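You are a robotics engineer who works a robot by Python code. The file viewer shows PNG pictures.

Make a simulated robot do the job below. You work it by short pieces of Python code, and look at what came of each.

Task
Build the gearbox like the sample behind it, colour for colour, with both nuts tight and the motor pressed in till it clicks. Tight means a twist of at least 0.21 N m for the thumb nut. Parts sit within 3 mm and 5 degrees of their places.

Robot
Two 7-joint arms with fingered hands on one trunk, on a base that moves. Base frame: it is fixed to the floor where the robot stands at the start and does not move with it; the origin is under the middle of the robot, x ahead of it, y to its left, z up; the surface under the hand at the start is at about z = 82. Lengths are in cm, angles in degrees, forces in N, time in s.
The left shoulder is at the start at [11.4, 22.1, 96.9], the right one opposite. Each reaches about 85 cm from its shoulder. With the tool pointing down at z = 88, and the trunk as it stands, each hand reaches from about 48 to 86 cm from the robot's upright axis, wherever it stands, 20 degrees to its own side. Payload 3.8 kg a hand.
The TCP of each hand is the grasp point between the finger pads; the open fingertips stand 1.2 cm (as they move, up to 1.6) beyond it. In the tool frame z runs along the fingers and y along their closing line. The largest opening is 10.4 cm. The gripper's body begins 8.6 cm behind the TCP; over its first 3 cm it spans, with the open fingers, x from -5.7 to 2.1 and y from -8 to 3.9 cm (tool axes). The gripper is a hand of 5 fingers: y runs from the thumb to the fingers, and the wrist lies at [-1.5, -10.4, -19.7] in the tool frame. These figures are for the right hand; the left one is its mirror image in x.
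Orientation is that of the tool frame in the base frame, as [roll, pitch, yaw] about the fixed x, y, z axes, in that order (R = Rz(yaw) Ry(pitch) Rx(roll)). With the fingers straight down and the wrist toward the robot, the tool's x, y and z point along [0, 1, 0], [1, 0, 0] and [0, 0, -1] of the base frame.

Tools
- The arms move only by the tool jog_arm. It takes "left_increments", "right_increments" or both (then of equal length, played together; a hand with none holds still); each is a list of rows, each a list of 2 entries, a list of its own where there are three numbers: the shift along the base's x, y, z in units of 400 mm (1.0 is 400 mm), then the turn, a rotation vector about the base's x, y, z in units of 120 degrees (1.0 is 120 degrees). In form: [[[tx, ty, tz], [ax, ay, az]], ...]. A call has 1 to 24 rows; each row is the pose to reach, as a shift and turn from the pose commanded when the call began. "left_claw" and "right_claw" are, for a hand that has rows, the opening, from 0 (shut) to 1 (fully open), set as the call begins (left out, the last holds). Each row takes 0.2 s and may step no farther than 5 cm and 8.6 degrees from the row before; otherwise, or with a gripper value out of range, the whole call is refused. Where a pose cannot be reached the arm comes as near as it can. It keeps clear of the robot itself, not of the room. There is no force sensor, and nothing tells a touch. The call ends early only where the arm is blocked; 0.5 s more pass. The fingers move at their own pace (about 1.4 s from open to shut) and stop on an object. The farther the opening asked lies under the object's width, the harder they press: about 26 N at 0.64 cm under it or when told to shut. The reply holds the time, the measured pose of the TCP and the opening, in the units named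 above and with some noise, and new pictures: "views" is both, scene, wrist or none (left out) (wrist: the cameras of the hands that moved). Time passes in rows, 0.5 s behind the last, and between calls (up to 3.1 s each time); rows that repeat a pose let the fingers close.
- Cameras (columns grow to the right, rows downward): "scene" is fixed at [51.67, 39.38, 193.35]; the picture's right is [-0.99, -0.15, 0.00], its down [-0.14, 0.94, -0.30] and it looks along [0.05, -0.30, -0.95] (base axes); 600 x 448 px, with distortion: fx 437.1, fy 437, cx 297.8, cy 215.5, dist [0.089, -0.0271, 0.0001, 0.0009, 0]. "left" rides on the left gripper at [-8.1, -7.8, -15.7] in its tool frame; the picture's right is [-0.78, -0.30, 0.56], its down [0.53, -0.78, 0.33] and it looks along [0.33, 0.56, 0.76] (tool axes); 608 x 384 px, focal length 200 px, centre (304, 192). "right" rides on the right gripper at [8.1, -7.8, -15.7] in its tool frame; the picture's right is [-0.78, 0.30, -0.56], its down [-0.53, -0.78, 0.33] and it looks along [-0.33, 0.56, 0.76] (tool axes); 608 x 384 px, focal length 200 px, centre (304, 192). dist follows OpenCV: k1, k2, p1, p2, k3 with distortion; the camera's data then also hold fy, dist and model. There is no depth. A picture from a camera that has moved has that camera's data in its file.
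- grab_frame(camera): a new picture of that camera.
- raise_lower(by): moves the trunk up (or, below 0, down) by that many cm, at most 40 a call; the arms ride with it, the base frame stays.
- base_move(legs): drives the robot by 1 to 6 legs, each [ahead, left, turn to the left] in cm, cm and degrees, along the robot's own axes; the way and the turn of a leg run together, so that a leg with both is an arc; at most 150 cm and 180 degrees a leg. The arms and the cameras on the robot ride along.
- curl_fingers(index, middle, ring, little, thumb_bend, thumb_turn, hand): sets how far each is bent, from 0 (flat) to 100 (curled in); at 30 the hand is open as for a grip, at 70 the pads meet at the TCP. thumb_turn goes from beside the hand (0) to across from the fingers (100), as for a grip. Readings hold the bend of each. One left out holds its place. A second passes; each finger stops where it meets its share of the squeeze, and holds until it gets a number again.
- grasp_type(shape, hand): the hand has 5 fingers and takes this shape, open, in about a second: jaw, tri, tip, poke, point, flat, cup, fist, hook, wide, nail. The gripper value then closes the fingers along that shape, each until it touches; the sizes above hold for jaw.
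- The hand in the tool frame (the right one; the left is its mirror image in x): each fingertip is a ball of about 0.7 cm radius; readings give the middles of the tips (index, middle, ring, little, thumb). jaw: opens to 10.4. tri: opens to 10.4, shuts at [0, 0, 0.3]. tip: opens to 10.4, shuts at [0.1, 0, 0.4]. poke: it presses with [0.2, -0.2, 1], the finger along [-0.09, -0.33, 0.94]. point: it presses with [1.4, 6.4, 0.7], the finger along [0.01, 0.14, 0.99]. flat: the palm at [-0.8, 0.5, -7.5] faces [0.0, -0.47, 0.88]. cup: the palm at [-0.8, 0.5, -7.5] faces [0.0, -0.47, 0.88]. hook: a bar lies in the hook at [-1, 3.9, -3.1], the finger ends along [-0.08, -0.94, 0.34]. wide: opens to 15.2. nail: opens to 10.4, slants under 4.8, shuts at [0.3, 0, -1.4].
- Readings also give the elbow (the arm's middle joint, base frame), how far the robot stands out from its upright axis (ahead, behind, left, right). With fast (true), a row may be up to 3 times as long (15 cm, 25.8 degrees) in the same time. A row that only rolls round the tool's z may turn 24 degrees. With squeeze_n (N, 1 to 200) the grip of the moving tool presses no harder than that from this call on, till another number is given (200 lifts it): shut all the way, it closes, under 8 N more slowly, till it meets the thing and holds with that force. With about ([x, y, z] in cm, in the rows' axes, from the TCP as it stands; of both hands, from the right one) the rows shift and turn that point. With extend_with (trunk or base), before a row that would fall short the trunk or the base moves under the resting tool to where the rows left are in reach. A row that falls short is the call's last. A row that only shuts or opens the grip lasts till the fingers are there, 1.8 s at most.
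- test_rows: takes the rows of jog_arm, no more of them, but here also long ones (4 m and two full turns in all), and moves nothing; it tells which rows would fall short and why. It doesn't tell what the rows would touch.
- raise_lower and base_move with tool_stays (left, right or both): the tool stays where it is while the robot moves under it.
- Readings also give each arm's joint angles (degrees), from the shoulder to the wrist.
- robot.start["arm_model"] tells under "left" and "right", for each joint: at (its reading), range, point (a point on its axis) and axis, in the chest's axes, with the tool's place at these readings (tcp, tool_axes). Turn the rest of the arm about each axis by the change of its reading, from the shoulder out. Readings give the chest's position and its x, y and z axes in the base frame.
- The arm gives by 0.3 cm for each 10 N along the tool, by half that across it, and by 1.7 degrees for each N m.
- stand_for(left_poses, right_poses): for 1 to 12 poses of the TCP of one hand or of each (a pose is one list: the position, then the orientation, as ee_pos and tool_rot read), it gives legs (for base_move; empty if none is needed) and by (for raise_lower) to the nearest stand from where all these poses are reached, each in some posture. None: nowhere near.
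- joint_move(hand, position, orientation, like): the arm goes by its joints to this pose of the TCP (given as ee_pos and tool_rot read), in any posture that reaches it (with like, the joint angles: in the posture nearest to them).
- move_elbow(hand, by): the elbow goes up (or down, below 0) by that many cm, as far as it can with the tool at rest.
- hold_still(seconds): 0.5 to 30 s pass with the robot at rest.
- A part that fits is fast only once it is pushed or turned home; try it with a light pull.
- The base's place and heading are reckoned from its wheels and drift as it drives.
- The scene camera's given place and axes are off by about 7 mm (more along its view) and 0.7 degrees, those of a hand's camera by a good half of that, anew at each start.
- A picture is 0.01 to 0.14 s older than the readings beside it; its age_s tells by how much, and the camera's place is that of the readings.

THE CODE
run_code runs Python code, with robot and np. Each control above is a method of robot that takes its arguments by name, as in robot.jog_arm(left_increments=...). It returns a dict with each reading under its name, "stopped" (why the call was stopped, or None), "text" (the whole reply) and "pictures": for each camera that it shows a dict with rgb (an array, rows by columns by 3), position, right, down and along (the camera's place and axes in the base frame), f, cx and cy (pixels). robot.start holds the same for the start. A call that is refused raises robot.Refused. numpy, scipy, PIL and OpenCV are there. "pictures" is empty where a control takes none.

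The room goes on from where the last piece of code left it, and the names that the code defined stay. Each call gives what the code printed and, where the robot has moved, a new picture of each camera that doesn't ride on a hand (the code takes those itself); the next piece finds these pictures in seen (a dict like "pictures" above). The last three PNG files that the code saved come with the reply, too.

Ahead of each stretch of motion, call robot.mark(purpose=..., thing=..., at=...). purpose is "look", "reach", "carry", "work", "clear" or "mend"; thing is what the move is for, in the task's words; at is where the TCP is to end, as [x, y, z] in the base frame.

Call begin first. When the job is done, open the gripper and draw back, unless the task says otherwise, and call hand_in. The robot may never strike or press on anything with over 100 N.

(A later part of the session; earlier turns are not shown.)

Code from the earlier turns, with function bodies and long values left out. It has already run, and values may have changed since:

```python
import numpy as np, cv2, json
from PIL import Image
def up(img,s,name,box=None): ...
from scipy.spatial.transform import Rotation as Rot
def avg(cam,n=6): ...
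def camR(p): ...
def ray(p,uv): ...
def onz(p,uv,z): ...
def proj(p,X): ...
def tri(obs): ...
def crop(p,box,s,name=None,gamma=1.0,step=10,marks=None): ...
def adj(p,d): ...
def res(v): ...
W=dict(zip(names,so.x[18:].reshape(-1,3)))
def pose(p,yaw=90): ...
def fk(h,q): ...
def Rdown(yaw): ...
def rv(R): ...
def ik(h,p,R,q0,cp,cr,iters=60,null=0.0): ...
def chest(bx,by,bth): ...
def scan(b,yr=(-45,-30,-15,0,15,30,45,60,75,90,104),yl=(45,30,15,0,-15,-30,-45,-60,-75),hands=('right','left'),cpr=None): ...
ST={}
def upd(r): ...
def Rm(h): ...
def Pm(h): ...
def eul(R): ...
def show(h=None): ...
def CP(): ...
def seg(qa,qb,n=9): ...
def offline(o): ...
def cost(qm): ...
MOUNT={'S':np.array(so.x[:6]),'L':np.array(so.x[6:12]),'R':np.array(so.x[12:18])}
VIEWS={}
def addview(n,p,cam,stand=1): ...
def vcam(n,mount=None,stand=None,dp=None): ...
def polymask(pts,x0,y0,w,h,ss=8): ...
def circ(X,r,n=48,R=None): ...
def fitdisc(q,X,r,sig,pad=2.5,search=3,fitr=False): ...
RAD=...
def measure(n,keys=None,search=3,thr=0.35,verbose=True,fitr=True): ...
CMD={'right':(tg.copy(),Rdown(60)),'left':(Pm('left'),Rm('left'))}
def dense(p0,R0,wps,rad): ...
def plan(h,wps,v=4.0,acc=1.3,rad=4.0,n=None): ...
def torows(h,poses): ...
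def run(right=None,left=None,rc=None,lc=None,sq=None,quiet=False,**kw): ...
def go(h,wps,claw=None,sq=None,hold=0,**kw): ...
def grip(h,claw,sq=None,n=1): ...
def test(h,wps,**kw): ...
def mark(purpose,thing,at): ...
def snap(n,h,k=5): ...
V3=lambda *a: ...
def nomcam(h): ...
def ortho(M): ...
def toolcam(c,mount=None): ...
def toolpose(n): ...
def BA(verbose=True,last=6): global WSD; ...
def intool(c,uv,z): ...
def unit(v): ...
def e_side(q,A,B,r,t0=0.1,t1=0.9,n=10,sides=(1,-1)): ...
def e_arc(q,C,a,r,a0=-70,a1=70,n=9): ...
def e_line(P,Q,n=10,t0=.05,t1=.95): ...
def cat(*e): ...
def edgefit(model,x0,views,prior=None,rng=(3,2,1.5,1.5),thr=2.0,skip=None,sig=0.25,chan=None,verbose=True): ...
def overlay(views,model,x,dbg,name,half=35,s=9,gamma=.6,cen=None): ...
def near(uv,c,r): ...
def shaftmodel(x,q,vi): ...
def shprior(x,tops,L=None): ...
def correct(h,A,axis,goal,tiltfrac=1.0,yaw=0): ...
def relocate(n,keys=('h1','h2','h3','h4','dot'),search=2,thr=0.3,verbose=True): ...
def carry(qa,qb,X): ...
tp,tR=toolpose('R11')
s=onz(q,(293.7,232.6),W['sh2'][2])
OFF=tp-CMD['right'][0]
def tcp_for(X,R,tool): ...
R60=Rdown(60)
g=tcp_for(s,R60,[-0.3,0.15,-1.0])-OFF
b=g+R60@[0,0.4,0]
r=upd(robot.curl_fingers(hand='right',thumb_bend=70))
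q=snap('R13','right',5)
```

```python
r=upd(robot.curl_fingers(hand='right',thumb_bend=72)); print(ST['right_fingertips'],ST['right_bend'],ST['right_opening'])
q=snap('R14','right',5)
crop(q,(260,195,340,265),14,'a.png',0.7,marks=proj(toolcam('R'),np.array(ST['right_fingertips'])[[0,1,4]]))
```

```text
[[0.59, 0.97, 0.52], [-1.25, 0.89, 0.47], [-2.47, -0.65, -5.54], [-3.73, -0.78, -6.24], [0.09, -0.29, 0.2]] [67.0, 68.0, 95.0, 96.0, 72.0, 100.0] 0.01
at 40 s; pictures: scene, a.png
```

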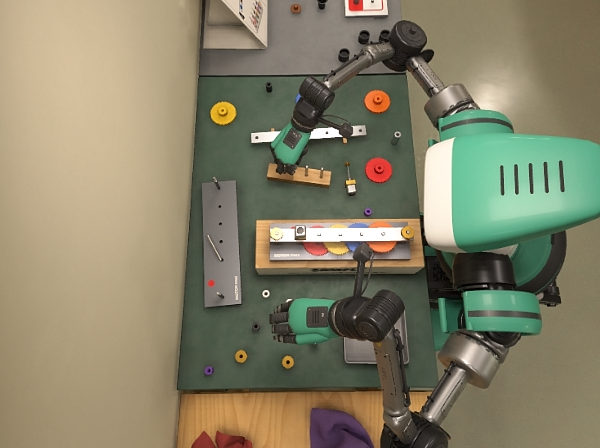

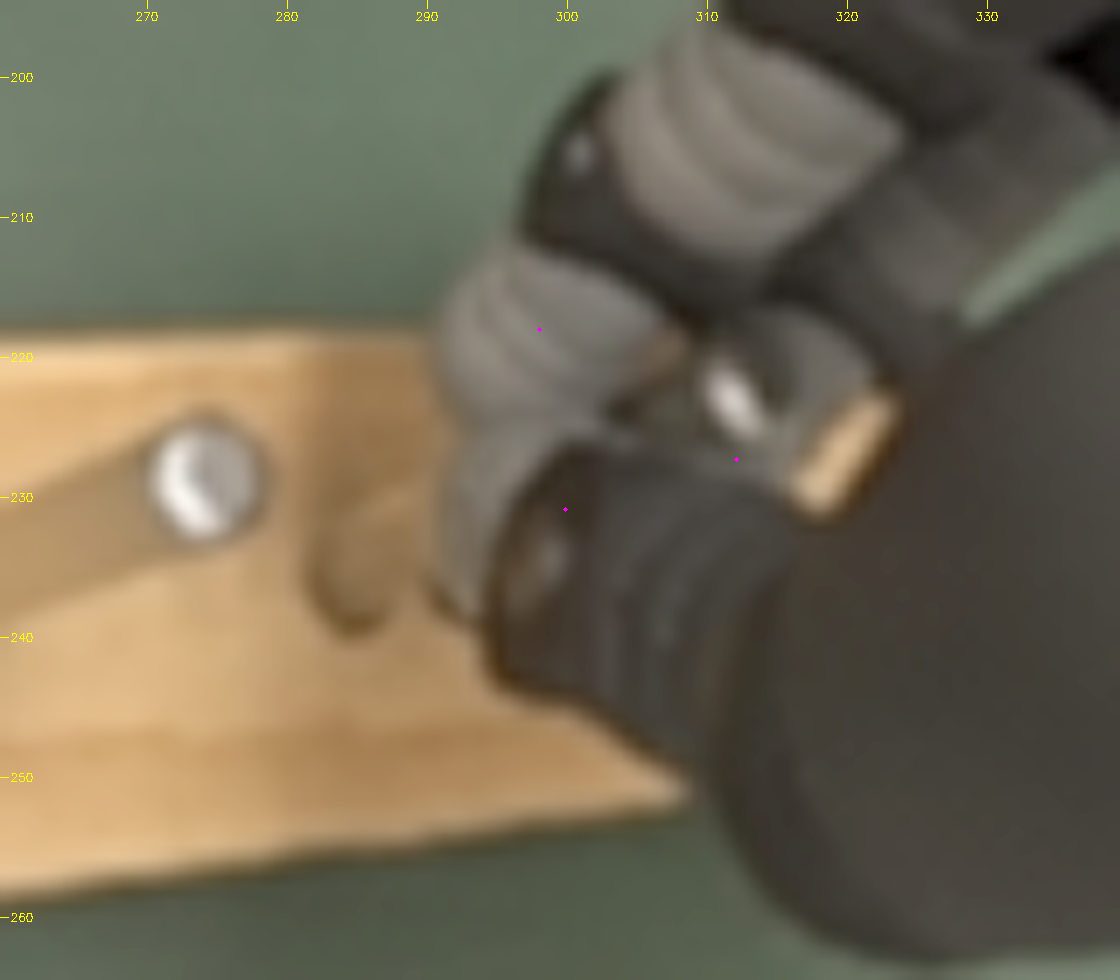

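```python
top=intool('R',(312.7,221.8),-1.0); print(top,intool('R',(284.5,235.5),4.5))
bot=V3(-0.42,-0.03,6.4)
p,R=CMD['right']; A=p+R@bot; ax=R@(top-bot); print(np.degrees(np.arccos(unit(ax)[2])))
p1,R1_=correct('right',A,ax,A+[0,0,0.2]); 
mark('carry','second shaft',W['h4']+[0,0,5])
r=run(right=[(p1,R1_),(p1+[0,0,.4],R1_),(p1+[0,0,.9],R1_),(p1+[0,0,1.2],R1_)]); print(ST['right_fingertips'],ST['right_bend'])
q=snap('R15','right',5)
crop(q,(260,195,340,265),14,'a.png',0.7,marks=proj(toolcam('R'),np.array(ST['right_fingertips'])[[0,1,4]]))
```

```text
[-0.27  0.62 -1.  ] [-0.42  0.29  4.5 ]
5.17352998771228
right n 4 at [59.91 -7.3  90.02] err [-0.1   0.01 -0.03] [-0.09  0.12 -0.05] open 0.01 q [107.  69. -64. 115. 103. -68.  -5.] elb [ 35. -42.  97.]
[[0.59, 0.97, 0.52], [-1.25, 0.89, 0.47], [-2.47, -0.65, -5.54], [-3.73, -0.78, -6.24], [0.09, -0.29, 0.2]] [67.0, 68.0, 95.0, 96.0, 70.0, 100.0]
at 41 s; pictures: scene, a.png
```

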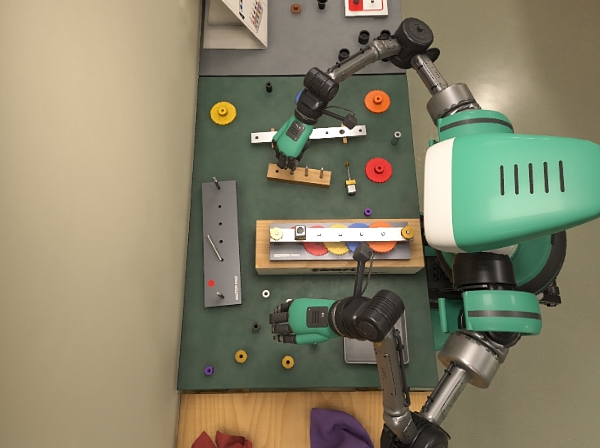

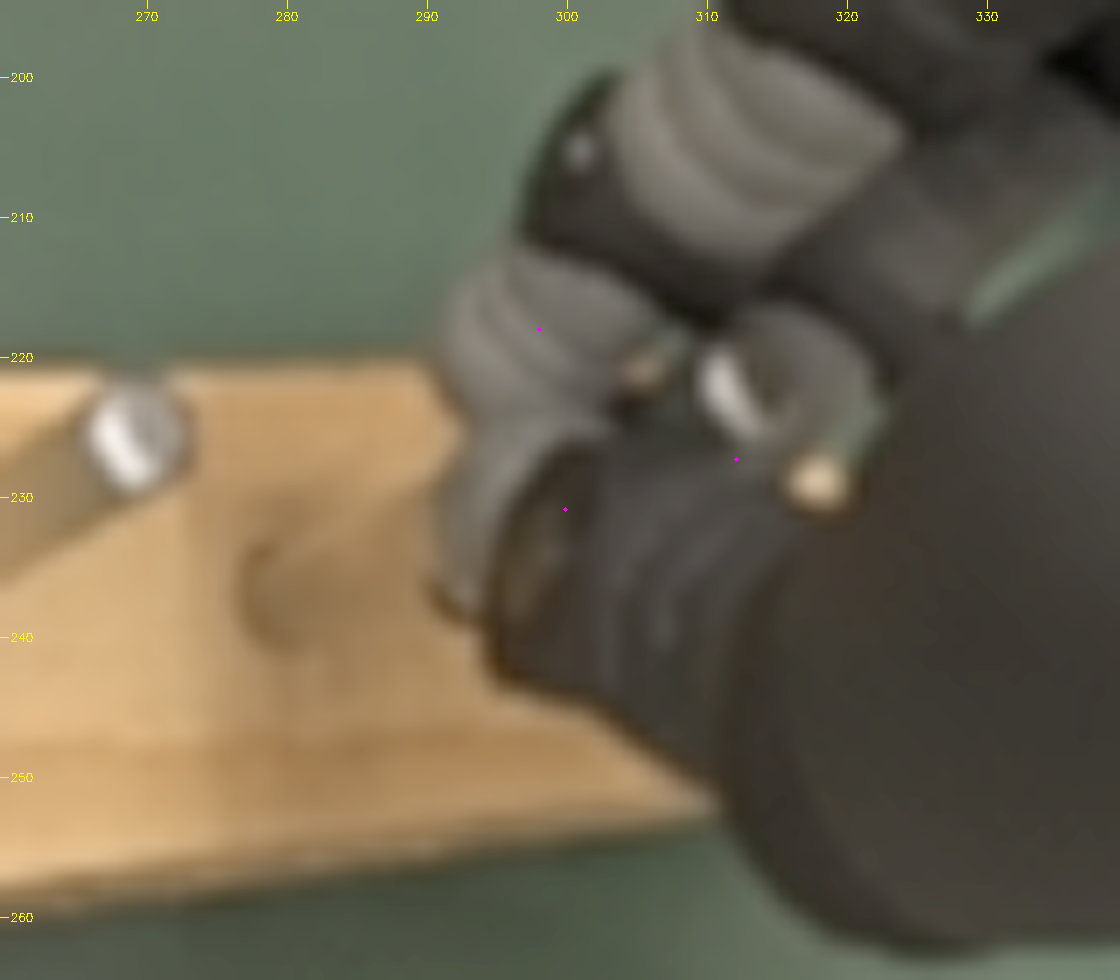

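```python
p0,Rg=CMD['right']; Dy=lambda a:Rot.from_euler('z',a,degrees=True).as_matrix()
Rp=Dy(-15)@Rg; g=tcp_for(W['h4']+[0,0,1.6],Rp,[-0.42,0.1,6.4])
wps=[(p0+[0,0,5],Rg),(g+[-2,-1,3.5],Rp),(g,Rp)]
r=go('right',wps,v=3.2,acc=0.8,rad=3); print(ST['right_fingertips'],ST['right_bend'])
snap('R16','right',6); q=relocate('R16',['h2','h3','h4','dot','w1','Sdot'])
snap('L5','left',6); qL=relocate('L5',['h3','h4','dot','w1','w2','blkL','nutA','nutB'],verbose=False)
qS=adj(avg('scene',6),MOUNT['S'])
tp,tR=toolpose('R16'); A=tp+tR@[-0.42,0.1,6.4]
x=np.r_[A,0,0,7.4,.385]
overlay([q,qL,qS],shaftmodel,x,None,'a.png',half=28,s=9,cen=A+[0,0,3])
```

```text
right n 13 at [77.2   5.41 91.88] err [0.08 0.11 0.06] [-0.06  0.    0.25] open 0.01 q [116.  30. -72.  70.  85. -68.   3.] elb [ 47. -26. 100.]
[[0.43, 0.84, 0.53], [-1.25, 0.89, 0.47], [-2.47, -0.65, -5.54], [-3.73, -0.78, -6.24], [0.09, -0.29, 0.2]] [68.0, 68.0, 95.0, 96.0, 70.0, 100.0]
R16 h2[0.4 0.2] e0.03 r0.37; h3[0.5 0.2] e0.05 r0.37; h4[1.1 0.2] e0.19 r0.37; dot[0.4 0.4] e0.04 r0.80; Xw1[ 6.8 -1.5] e0.89 r0.42
   dp [-0.05 -0.01  0.01  0.02 -0.05  0.1 ] res [[0.1, 0.0], [0.0, 0.0], [-0.4, -0.0], [-0.0, -0.0]]
at 44 s; pictures: scene, a.png
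```

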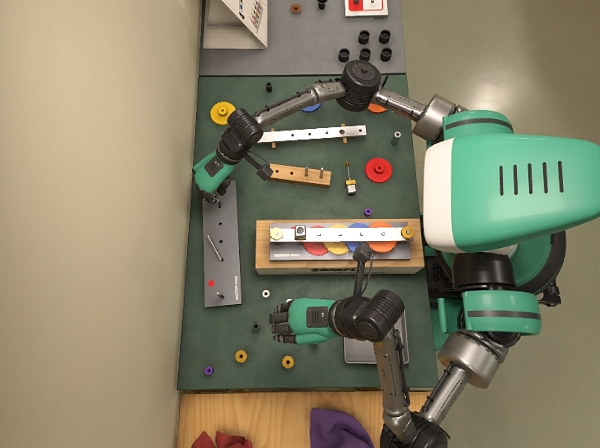

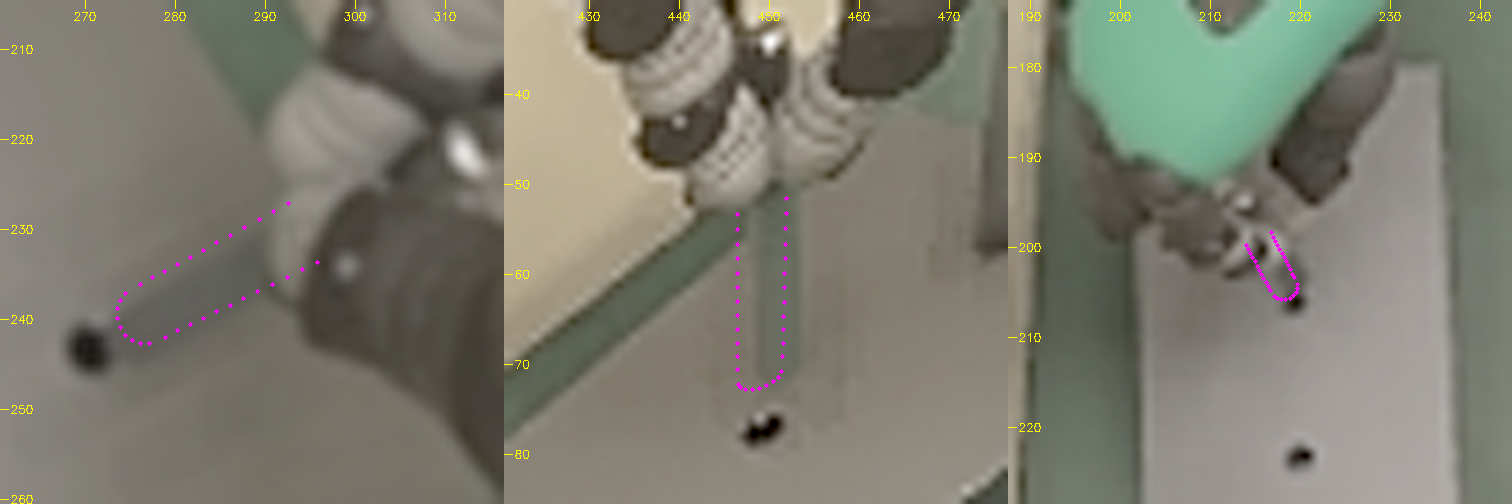

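```python
qL=relocate('L5',['h2','h3','h4','dot','w1','w2','blkL','nutA','nutB'])
print(VIEWS['L5']['p']['position'],VIEWS['L5']['dp'],proj(qL,W['h4']),tp,CMD['right'][0])
def shaftmodel(x,q,vi):
    A=x[:3]; a=unit([x[3],x[4],1]); B=A+a*x[5]; r=x[6]
    return cat(e_side(q,A,B,r,0.03,0.68 if vi==1 else 0.45,12),e_arc(q,A,a,r,-75,75,9))
a=crop(qL,(425,25,475,85),14,None,0.5,marks=proj(qL,[W['h4']+[0,0,z] for z in range(0,10)]))
b=crop(q,(260,205,320,265),14,None,0.5,marks=proj(q,[W['h4']+[0,0,z] for z in range(0,10)]))
Image.fromarray(np.hstack([a,b])).save('a.png')
```

```text
L5 h2[-0.  0.] e0.18 r0.37; h3[0.1 0.1] e0.25 r0.37; h4[ 0.  -0.1] e0.19 r0.37; dot[-0. -0.] e0.09 r0.80; w1[-0. -0.] e0.17 r0.42; w2[-0.1  0.1] e0.13 r0.42; blkL[-0.  0.] e0.19 r0.42; nutA[-0.  0.] e0.10 r0.40; nutB[0. 0.] e0.08 r0.40
   dp [ 0.05 -0.04  0.06 -0.02 -0.   -0.06] res [[-0.1, -0.1], [-0.0, 0.1], [0.0, 0.0], [-0.0, 0.0], [0.1, -0.1], [0.0, -0.0], [0.0, -0.0], [-0.0, -0.0], [0.0, -0.0]]
[ 44.28  22.6  122.19] [ 0.05 -0.04  0.06 -0.02 -0.   -0.06] [449.36  77.55] [77.13  5.39 91.86] [77.12  5.3  91.82]
at 44 s; pictures: a.png
```

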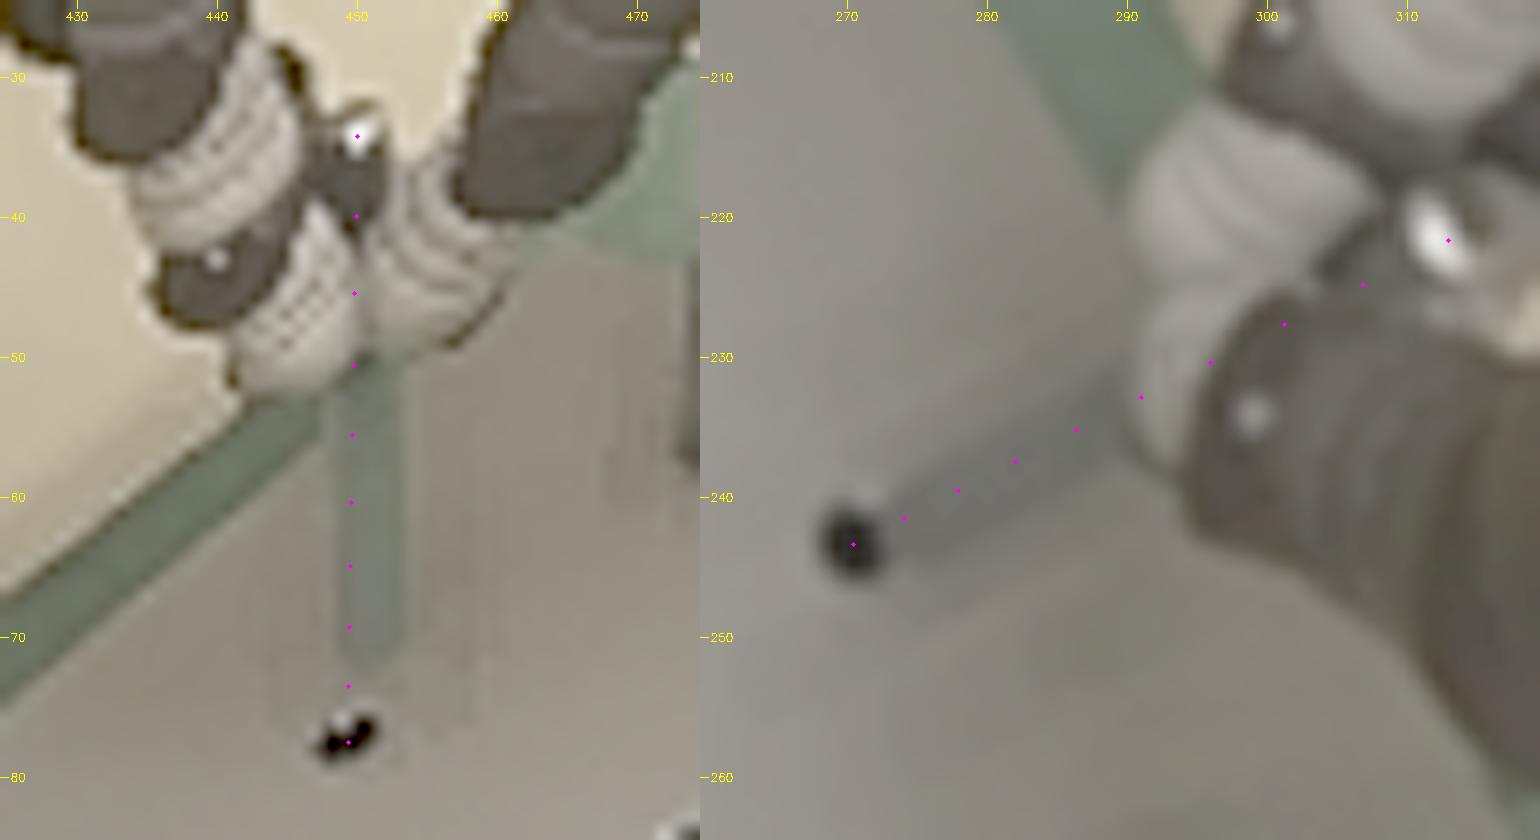

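```python
def fitshaft(views,A0,tops,hole,ztip=None,skipr=(4.3,3.2,2.6),tilt0=(0,0),name='a.png'):
    x,sd,dbg=edgefit(shaftmodel,np.r_[A0,tilt0,7.4,.385],views,prior=lambda x:np.r_[shprior(x,tops,7.4),(x[6]-.388)/.006,[] if ztip is None else (x[2]-ztip)/.08],thr=0.7,rng=(2,1.5,1.2,1.2),skip=lambda v,vi,uv,P:near(uv,proj(v,hole),skipr[vi]))
    overlay(views,shaftmodel,x,dbg,name,half=26,s=10,gamma=.5,cen=x[:3]+[0,0,3])
    print('tip-hole',x[:3]-hole,'tilt',np.degrees(x[3:5])); return x
A0,e=tri([(q,(276,241.3)),(qL,(451,70.7))]); print(A0,e,A)
x=fitshaft([q,qL],(A0+[A[0],A0[1],A[2]])/2,[(q,(313.2,221.2)),(qL,(449.5,33.7))],W['h4'],ztip=A[2],tilt0=(0,.04))
```

```text
[77.56  5.45 85.61] [array([-0.2,  0.2]), array([-0.2, -0.1])] [77.81  5.65 85.48]
fit [77.503, 5.428, 85.614, 0.03, 0.024, 7.399, 0.38] sd [0.024, 0.009, 0.033, 0.007, 0.004, 0.01, 0.006] n [27, 29] med 0.12 px
tip-hole [-0.29 -0.14  1.77] tilt [1.7  1.39]
at 44 s; pictures: a.png
```

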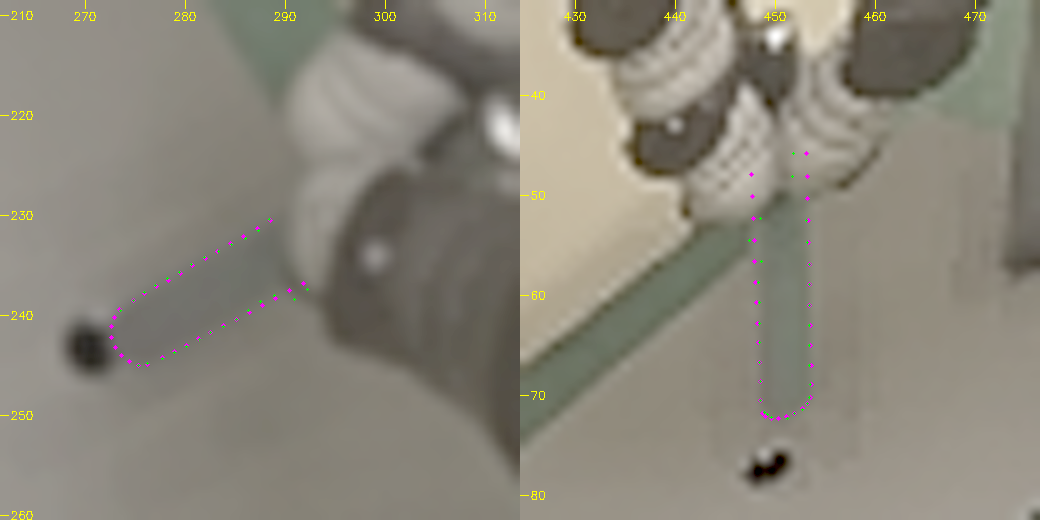

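```python
xs=x.copy(); vs='R16'
tgtp=correct('right',x[:3],[x[3],x[4],1],W['h4']+[0,0,0.5])
r=go('right',[tgtp],n=3)
def recheck(n,hole,keys,toppx,nL=None):
    snap(n,'right',6); q=relocate(n,keys,verbose=False)
    snap('Ltmp','left',6); qL=relocate('Ltmp',['h2','h3','dot','w1','w2','blkL','nutA','nutB'],verbose=False); VIEWS.pop('Ltmp')
    A8=xs[:3]; B8=A8+unit([xs[3],xs[4],1])*7.4
    A9,B9=carry(vcam(vs),q,np.array([A8,B8])); t=(B9-A9)[:2]/7.4; print('carried',A9-hole,np.degrees(t),'tool-cmd',toolpose(n)[0]-CMD['right'][0],toolpose(vs)[0]-cmds)
    x,sd,dbg=edgefit(shaftmodel,np.r_[A9,t,7.4,.382],[q,qL],prior=lambda x:np.r_[shprior(x,[(q,toppx)],7.4),(x[6]-.382)/.004,(x[2]-A9[2])/.04,(x[3:5]-t)/.01],thr=0.7,rng=(1.5,1.2,1.2),skip=lambda v,vi,uv,P:near(uv,proj(v,hole),[3.9,3.4][vi]))
    print('tip-hole',x[:3]-hole,'tilt',np.degrees(x[3:5]))
    overlay([q,qL],shaftmodel,x,dbg,'a.png',half=26,s=13,gamma=.5,cen=x[:3]+[0,0,3]); return x,A9
cmds=V3(77.12,5.3,91.82)
x,A9=recheck('R17',W['h4'],['h2','h3','dot'],(313.2,221.2))
```

```text
right n 3 at [77.41  5.4  90.44] err [ 0.19  0.11 -0.1 ] [-0.17  0.01  0.11] open 0.01 q [114.  32. -74.  73.  85. -63.   5.] elb [ 47. -27.  99.]
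carried [-0.04 -0.03  0.41] [0.08 0.17] tool-cmd [-0.02  0.07 -0.05] [0.01 0.09 0.04]
fit [77.707, 5.512, 84.233, 0.011, 0.008, 7.399, 0.384] sd [0.033, 0.014, 0.043, 0.009, 0.005, 0.01, 0.004] n [23, 22] med 0.18 px
tip-hole [-0.09 -0.05  0.38] tilt [0.65 0.45]
at 45 s; pictures: scene, a.png
```

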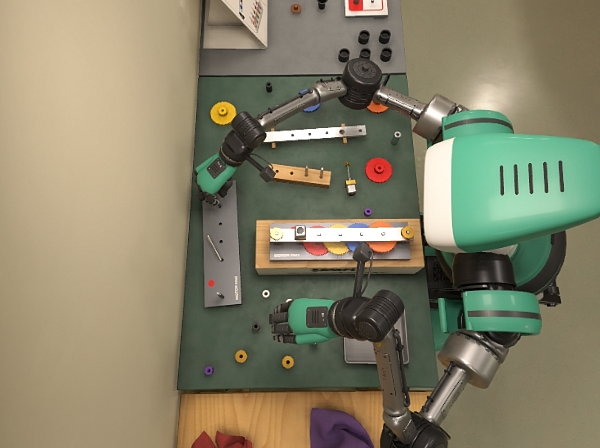

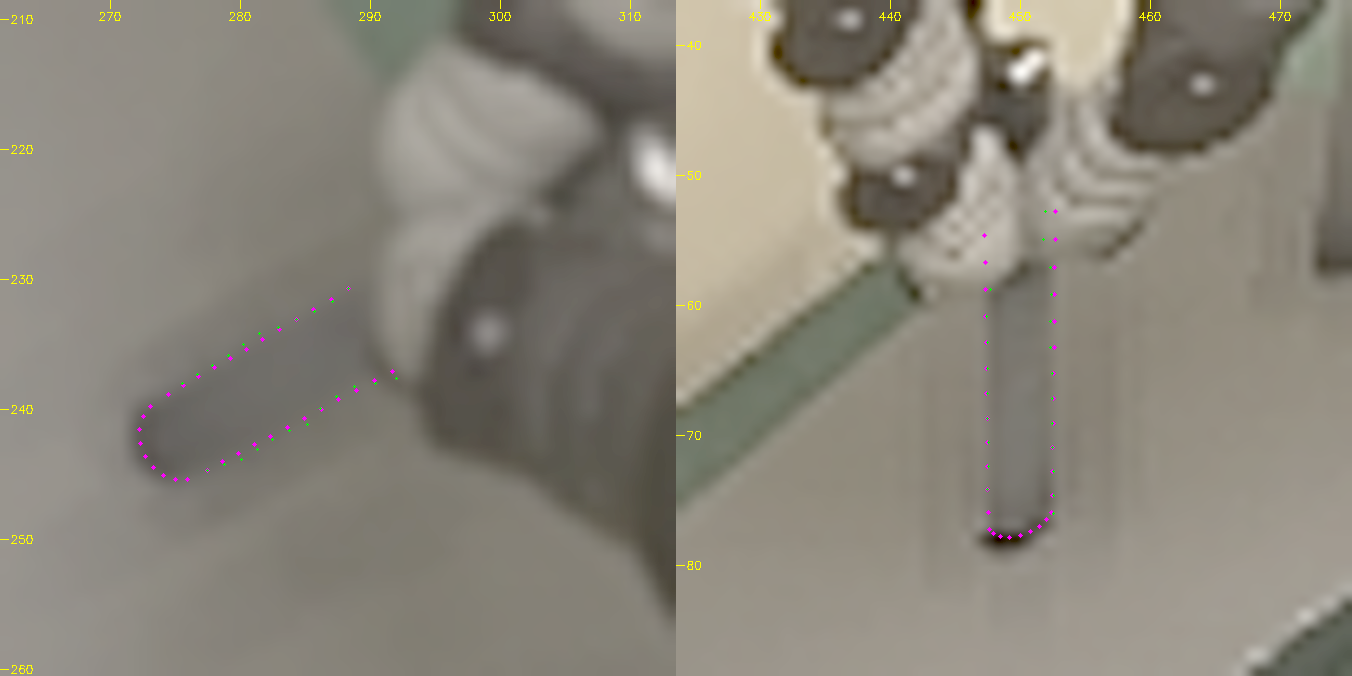

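```python
p1,R1_=correct('right',W['h4']+[-0.07,-0.04,0.4],[0.006,0.005,1],W['h4']+[0,0,0.2])
r=run(right=[(p1,R1_)]+[(p1-[0,0,d],R1_) for d in (0.2,0.45,0.7)]); print(ST['right_fingertips'])
def look2(n,hole,keys=('h2','h3','dot')):
    snap(n,'right',5); q=relocate(n,keys,verbose=False); print('tool-cmd',toolpose(n)[0]-CMD['right'][0])
    snap('Ltmp','left',5); qL=relocate('Ltmp',['dot','w1','w2','blkL','nutA','nutB'],verbose=False); VIEWS.pop('Ltmp')
    c=proj(qL,hole+[0,0,3.5]); mk=[hole+[0,0,z] for z in range(0,9)]
    a=crop(qL,(c[0]-25,c[1]-30,c[0]+25,c[1]+30),13,None,0.5,marks=proj(qL,mk)); b=crop(q,(262,200,322,260),13,None,0.5,marks=proj(q,mk))
    H=min(a.shape[0],b.shape[0]); Image.fromarray(np.hstack([b[:H],a[:H]])).save('a.png'); return q,qL
q,qL=look2('R18',W['h4'])
```

```text
right n 4 at [77.2   5.23 89.6 ] err [-0.06 -0.07 -0.03] [0.18 0.14 0.1 ] open 0.01 q [113.  33. -74.  75.  84. -62.   5.] elb [ 47. -28.  98.]
[[0.43, 0.84, 0.53], [-1.25, 0.89, 0.47], [-2.47, -0.65, -5.54], [-3.73, -0.78, -6.24], [0.09, -0.29, 0.2]]
tool-cmd [-0.1   0.04  0.04]
at 46 s; pictures: scene, a.png
```

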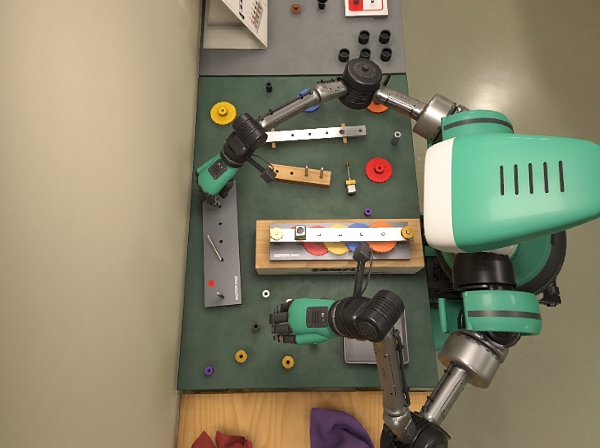

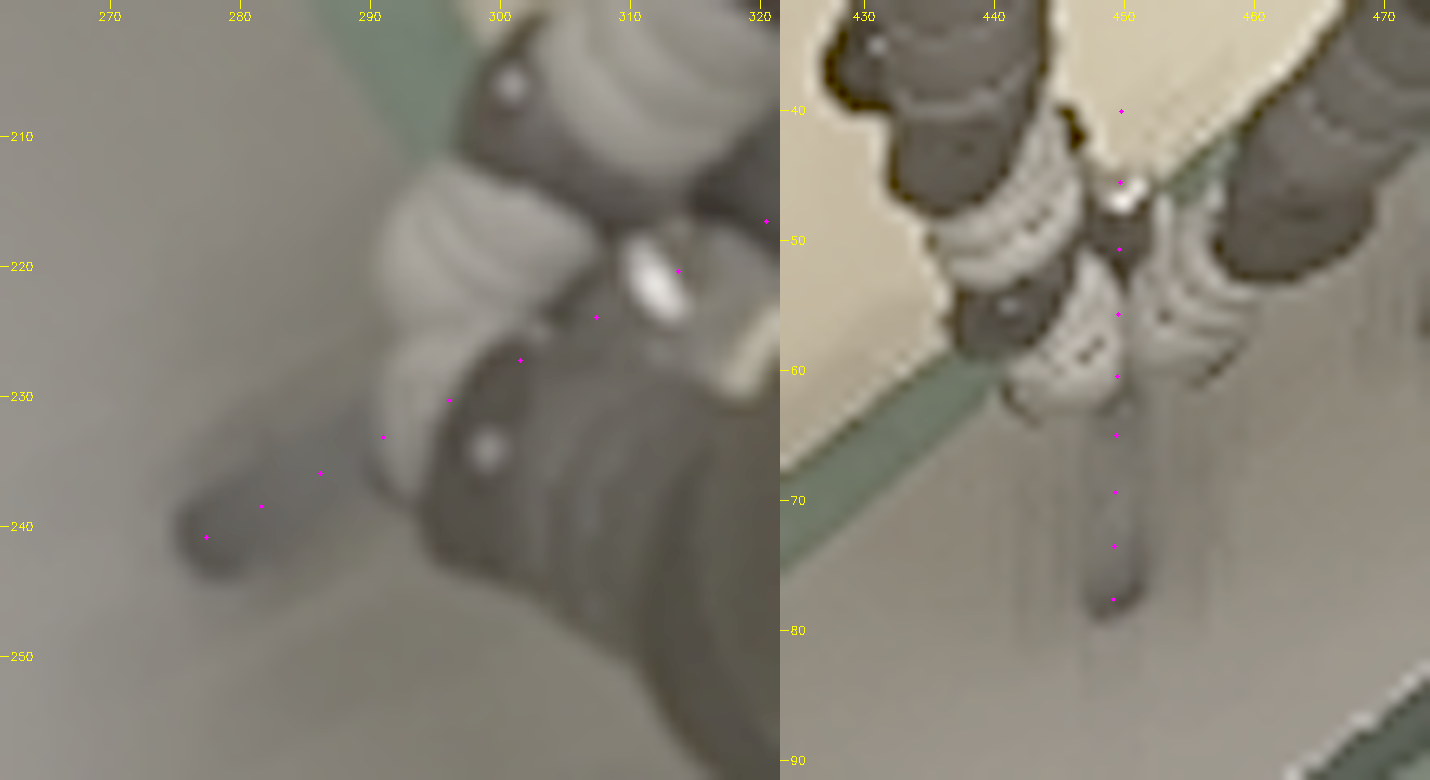

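```python
p1,R1_=CMD['right']
mark('work','second shaft',p1-[0,0,1.1])
r=run(right=[(p1-[0,0,d],R1_) for d in (0.3,0.6,0.9,1.1)]); print(ST['right_fingertips'])
q,qL=look2('R19',W['h4'])
```

```text
right n 4 at [77.46  5.34 88.48] err [ 0.2   0.04 -0.05] [ 0.11 -0.07  0.1 ] open 0.21 q [112.  33. -74.  75.  83. -61.   5.] elb [ 47. -28.  98.]
[[0.57, 0.91, 0.43], [-1.15, 0.68, 0.46], [-2.47, -0.65, -5.54], [-3.73, -0.78, -6.24], [-0.07, -0.66, 0.18]]
tool-cmd [0.02 0.11 0.01]
at 47 s; pictures: scene, a.png
```

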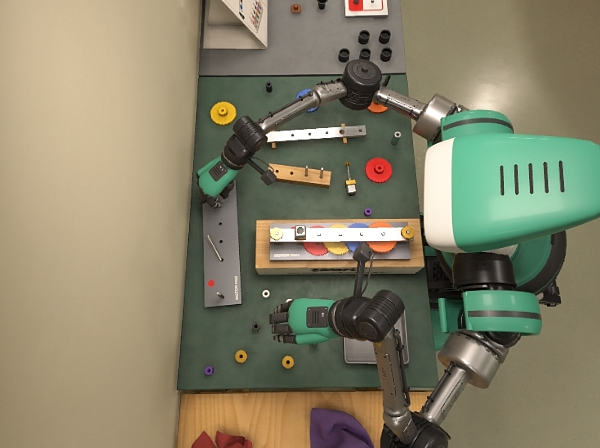

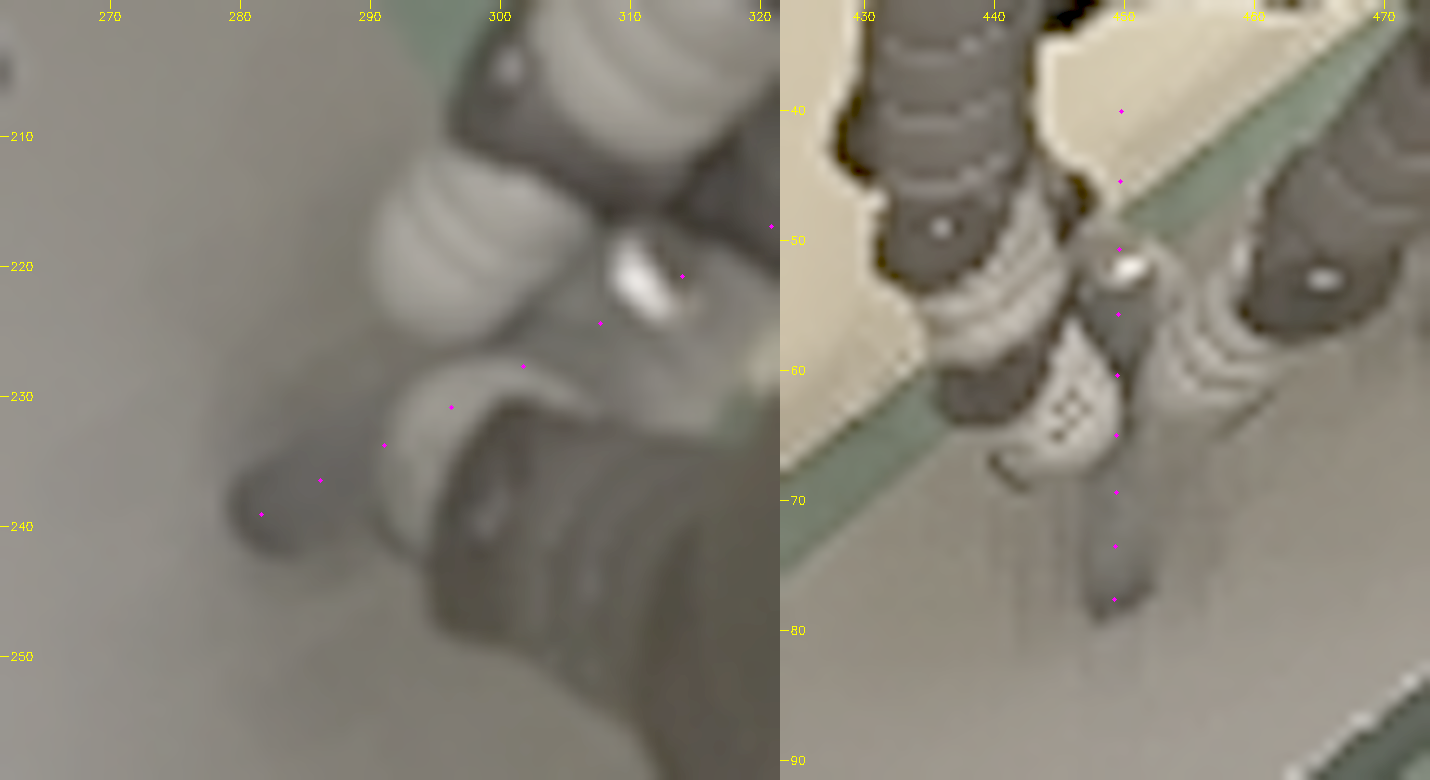

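```python
p1,R1_=CMD['right']
mark('clear','second shaft',p1+[0,0,4])
r=upd(robot.curl_fingers(hand='right',thumb_bend=60)); print(ST['right_fingertips'],ST['right_bend'])
b=p1+R1_@[0,0.5,0]
r=go('right',[(b,R1_),(b+[0,0,4],R1_)],rad=0.25,n=5)
q,qL=look2('R20',W['h4'])
crop(q,(200,150,400,330),6,'b.png',0.6)
```

```text
[[0.57, 0.91, 0.54], [-1.15, 0.68, 0.46], [-2.47, -0.65, -5.54], [-3.73, -0.78, -6.24], [-0.17, -1.7, 0.18]] [68.0, 70.0, 95.0, 96.0, 62.0, 100.0]
right n 5 at [77.65  5.66 92.57] err [ 0.04  0.01 -0.03] [ 0.04 -0.    0.1 ] open 1.46 q [115.  30. -72.  70.  85. -65.   4.] elb [ 47. -26. 100.]
tool-cmd [ 0.01  0.12 -0.02]
at 50 s; pictures: scene, a.png, b.png
```

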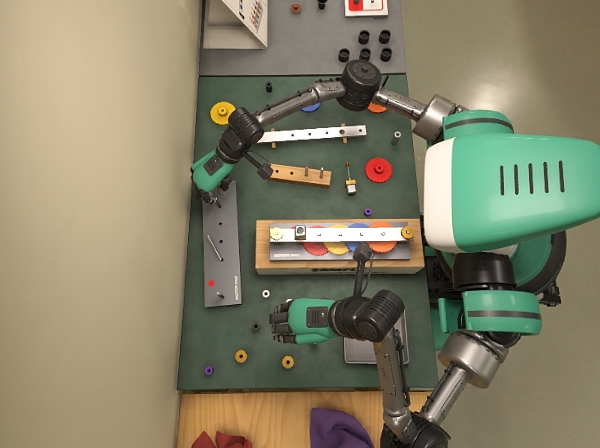

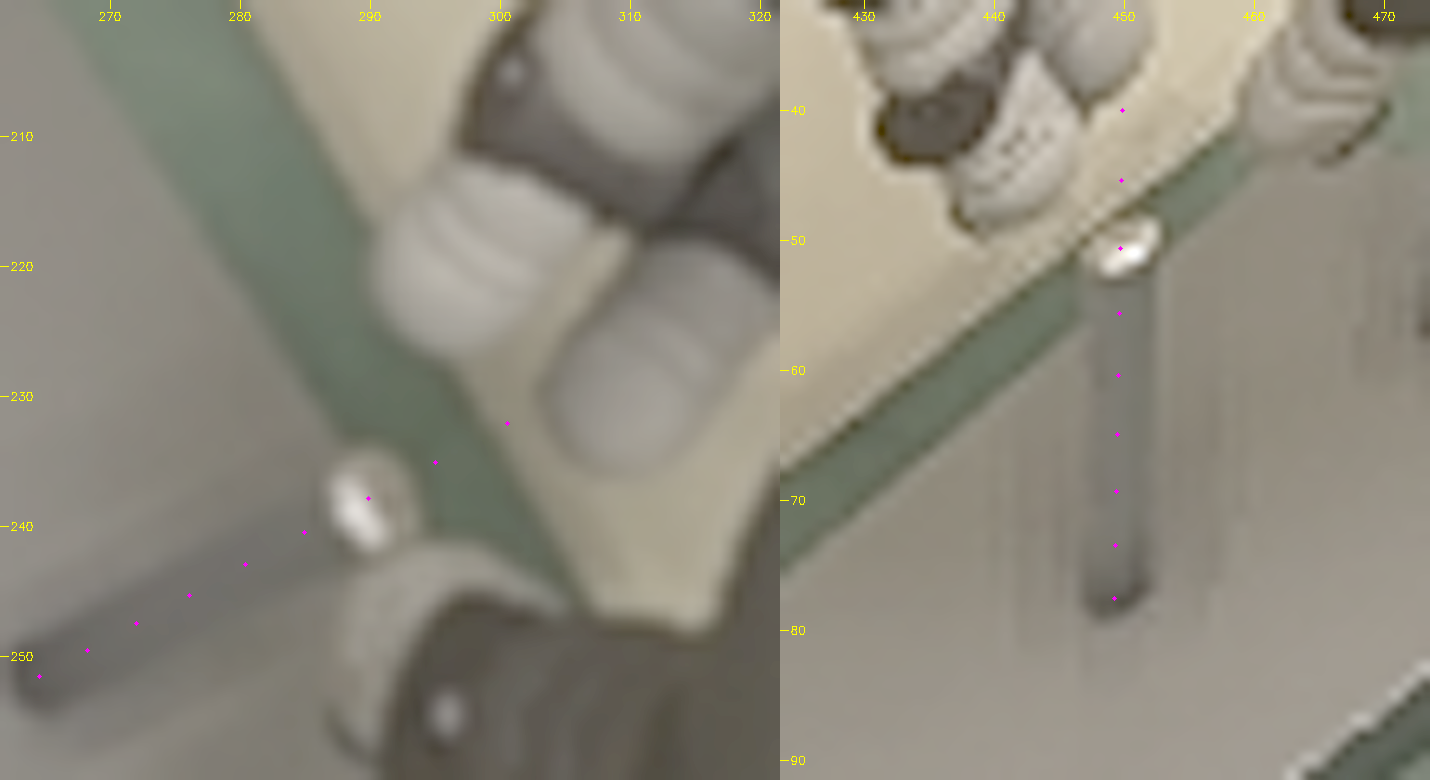

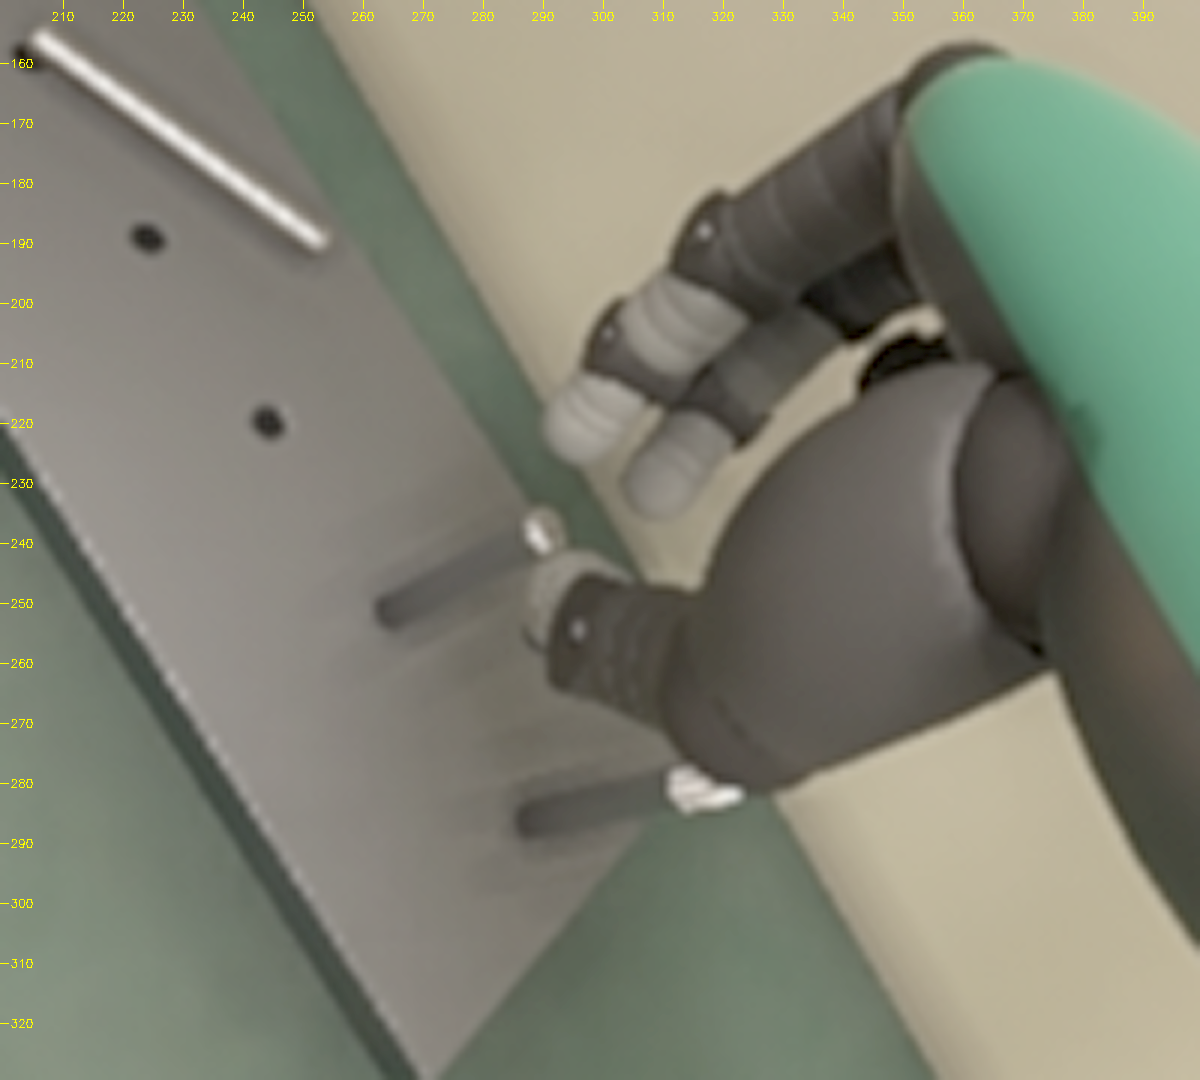

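```python
OFF=V3(0.02,0.1,0.02)
def pickshaft(key,first):
    s=W[key].copy(); g=tcp_for(s,R60,[-0.24,0.38,-1.0])-OFF; b=g+R60@[0,0.55,0]
    mark('reach','shaft in the rack',g)
    r=go('right',first+[(b+[0,0,5.5],R60),(b,R60)],sq=12,rad=3)
    r=go('right',[(g,R60)],n=1)
    q=snap('tmp','right',4); a=crop(q,(270,200,330,260),11,None,0.7)
    r=upd(robot.curl_fingers(hand='right',thumb_bend=71)); print(ST['right_fingertips'],ST['right_bend'])
    q=snap('tmp','right',4); b=crop(q,(270,200,330,260),11,None,0.7); VIEWS.pop('tmp')
    Image.fromarray(np.hstack([a,b])).save('a.png')
p1,R1_=CMD['right']
pickshaft('sh3',[(V3(73,1.5,95),Rdown(50))])
```

```text
right n 11 at [56.52 -6.71 88.64] err [ 0.1  -0.17 -0.08] [-0.29 -0.3  -0.2 ] open 1.52 q [112.  70. -68. 122. 100. -71.   2.] elb [ 35. -42.  98.]
right n 1 at [56.16 -6.93 88.63] err [ 0.02  0.08 -0.09] [-0.29 -0.3  -0.2 ] open 1.52 q [112.  71. -68. 123. 101. -71.   1.] elb [ 35. -43.  97.]
[[0.6, 0.97, 0.48], [-1.15, 0.68, 0.46], [-2.47, -0.65, -5.54], [-3.73, -0.78, -6.24], [-0.11, -0.48, 0.31]] [67.0, 70.0, 95.0, 96.0, 70.0, 100.0]
at 55 s; pictures: scene, a.png
```

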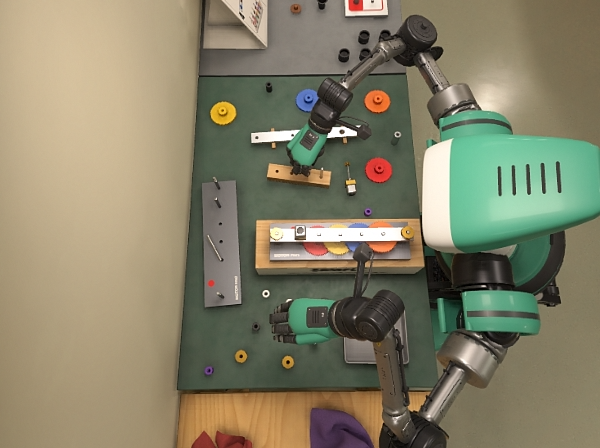

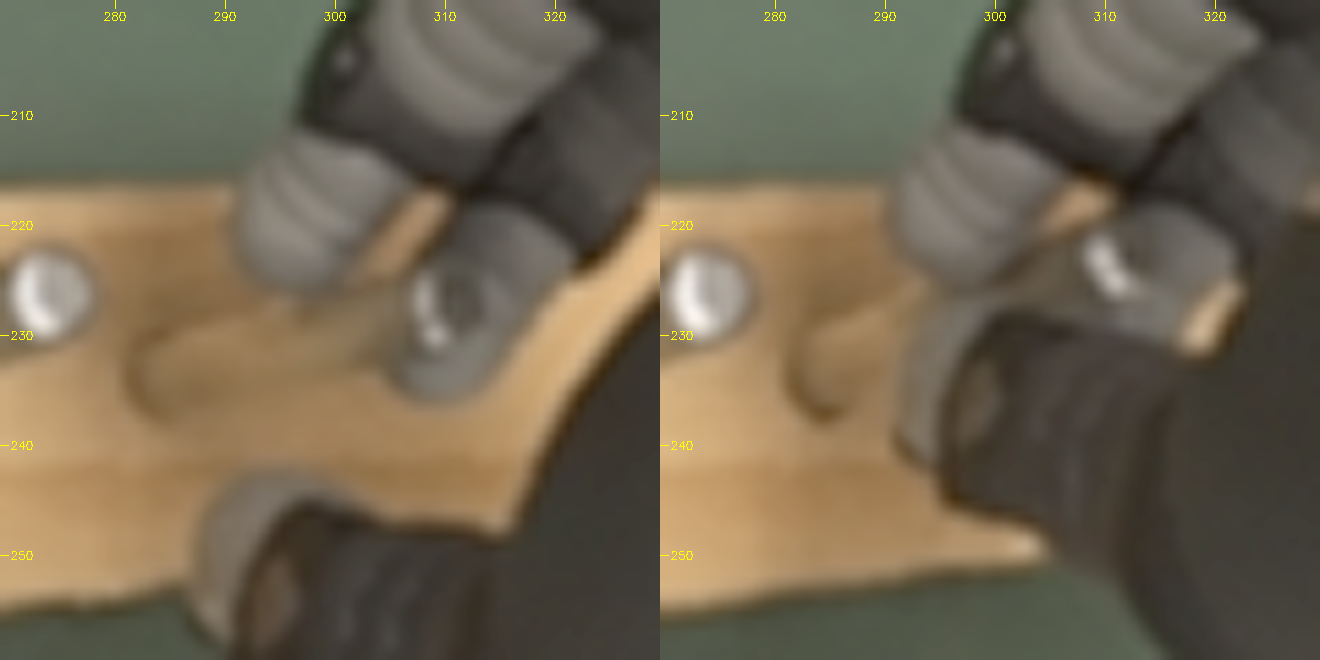

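```python
print(intool('R',(311,223.3),-1.0),intool('R',(284.5,233.7),4.5))
p1,R1_=CMD['right']
mark('carry','third shaft',W['h3']+[0,0,5])
r=run(right=[(p1+[0,0,.4],R1_),(p1+[0,0,1.0],R1_),(p1+[0,0,1.4],R1_)]); print(ST['right_fingertips'],ST['right_bend'])
q=snap('tmp','right',4); crop(q,(270,200,330,260),11,'a.png',0.7);
```

```text
[-0.14  0.39 -1.  ] [-0.34  0.48  4.5 ]
right n 3 at [56.05 -7.16 90.1 ] err [-0.09 -0.15 -0.02] [-0.29 -0.3  -0.3 ] open 0.33 q [113.  70. -67. 122. 102. -73.   2.] elb [ 35. -42.  98.]
[[0.51, 1.03, 0.44], [-1.15, 0.68, 0.46], [-2.47, -0.65, -5.54], [-3.73, -0.78, -6.24], [0.0, -0.57, 0.18]] [65.0, 70.0, 95.0, 96.0, 71.0, 100.0]
at 58 s; pictures: scene, a.png
```

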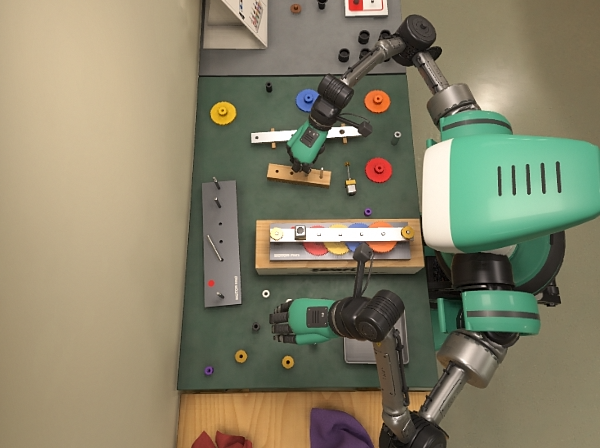

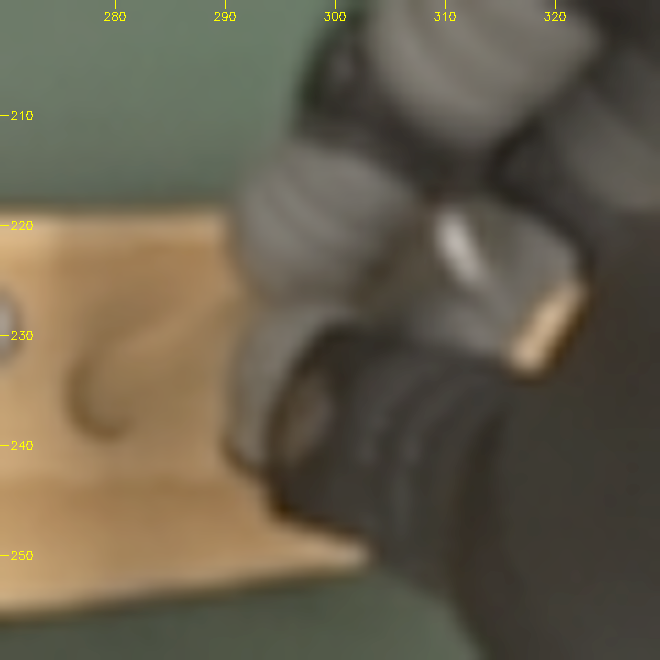

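```python
p0,Rg=CMD['right']; Rp=Rdown(45); TT=V3(-0.3,0.35,6.4)
g=tcp_for(W['h3']+[0,0,1.7],Rp,TT)-OFF
wps=[(p0+[0,0,5.2],Rg),(V3(70.5,0,96.5),Rdown(50)),(V3(73.8,8.5,96),Rp),(g+[0,0,2.5],Rp),(g,Rp)]
r=go('right',wps,v=3.2,acc=0.8,rad=3); print(ST['right_fingertips'],ST['right_bend'])
def hoverlook(n,hole,keys,TT):
    snap(n,'right',6); q=relocate(n,keys)
    snap(n+'L','left',6); qL=relocate(n+'L',['dot','w1','w2','blkL','nutA','nutB']+[k for k in keys if k[0]=='h'],verbose=False)
    c=proj(qL,hole+[0,0,4.5]); mk=[hole+[0,0,z] for z in range(0,10)]
    a=crop(qL,(c[0]-25,c[1]-30,c[0]+25,c[1]+30),13,None,0.5,marks=proj(qL,mk)); b=crop(q,(260,200,322,260),13,None,0.5,marks=proj(q,mk))
    H=min(a.shape[0],b.shape[0]); Image.fromarray(np.hstack([b[:H],a[:H]])).save('b.png')
    tp,tR=toolpose(n); return q,qL,tp+tR@TT
q,qL,A=hoverlook('R21',W['h3'],['h2','h3','dot'],TT)
```

```text
right n 16 at [76.19 10.16 91.82] err [ 0.03  0.1  -0.11] [-0.14 -0.    0.1 ] open 0.29 q [120.  19. -76.  62.  85. -72.   6.] elb [ 48. -21. 102.]
[[0.42, 1.13, 0.42], [-1.24, 0.45, 0.34], [-2.47, -0.65, -5.54], [-3.73, -0.78, -6.24], [0.01, -0.6, 0.27]] [66.0, 71.0, 95.0, 96.0, 71.0, 100.0]
R21 h2[-0.4  0.8] e0.07 r0.37; h3[-0.1  0.9] e0.07 r0.37; dot[-0.4  1. ] e0.04 r0.80
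   dp [ 0.02 -0.06  0.01  0.09  0.03  0.1 ] res [[0.1, 0.1], [-0.1, -0.1], [0.0, -0.1]]
at 64 s; pictures: scene, b.png
```

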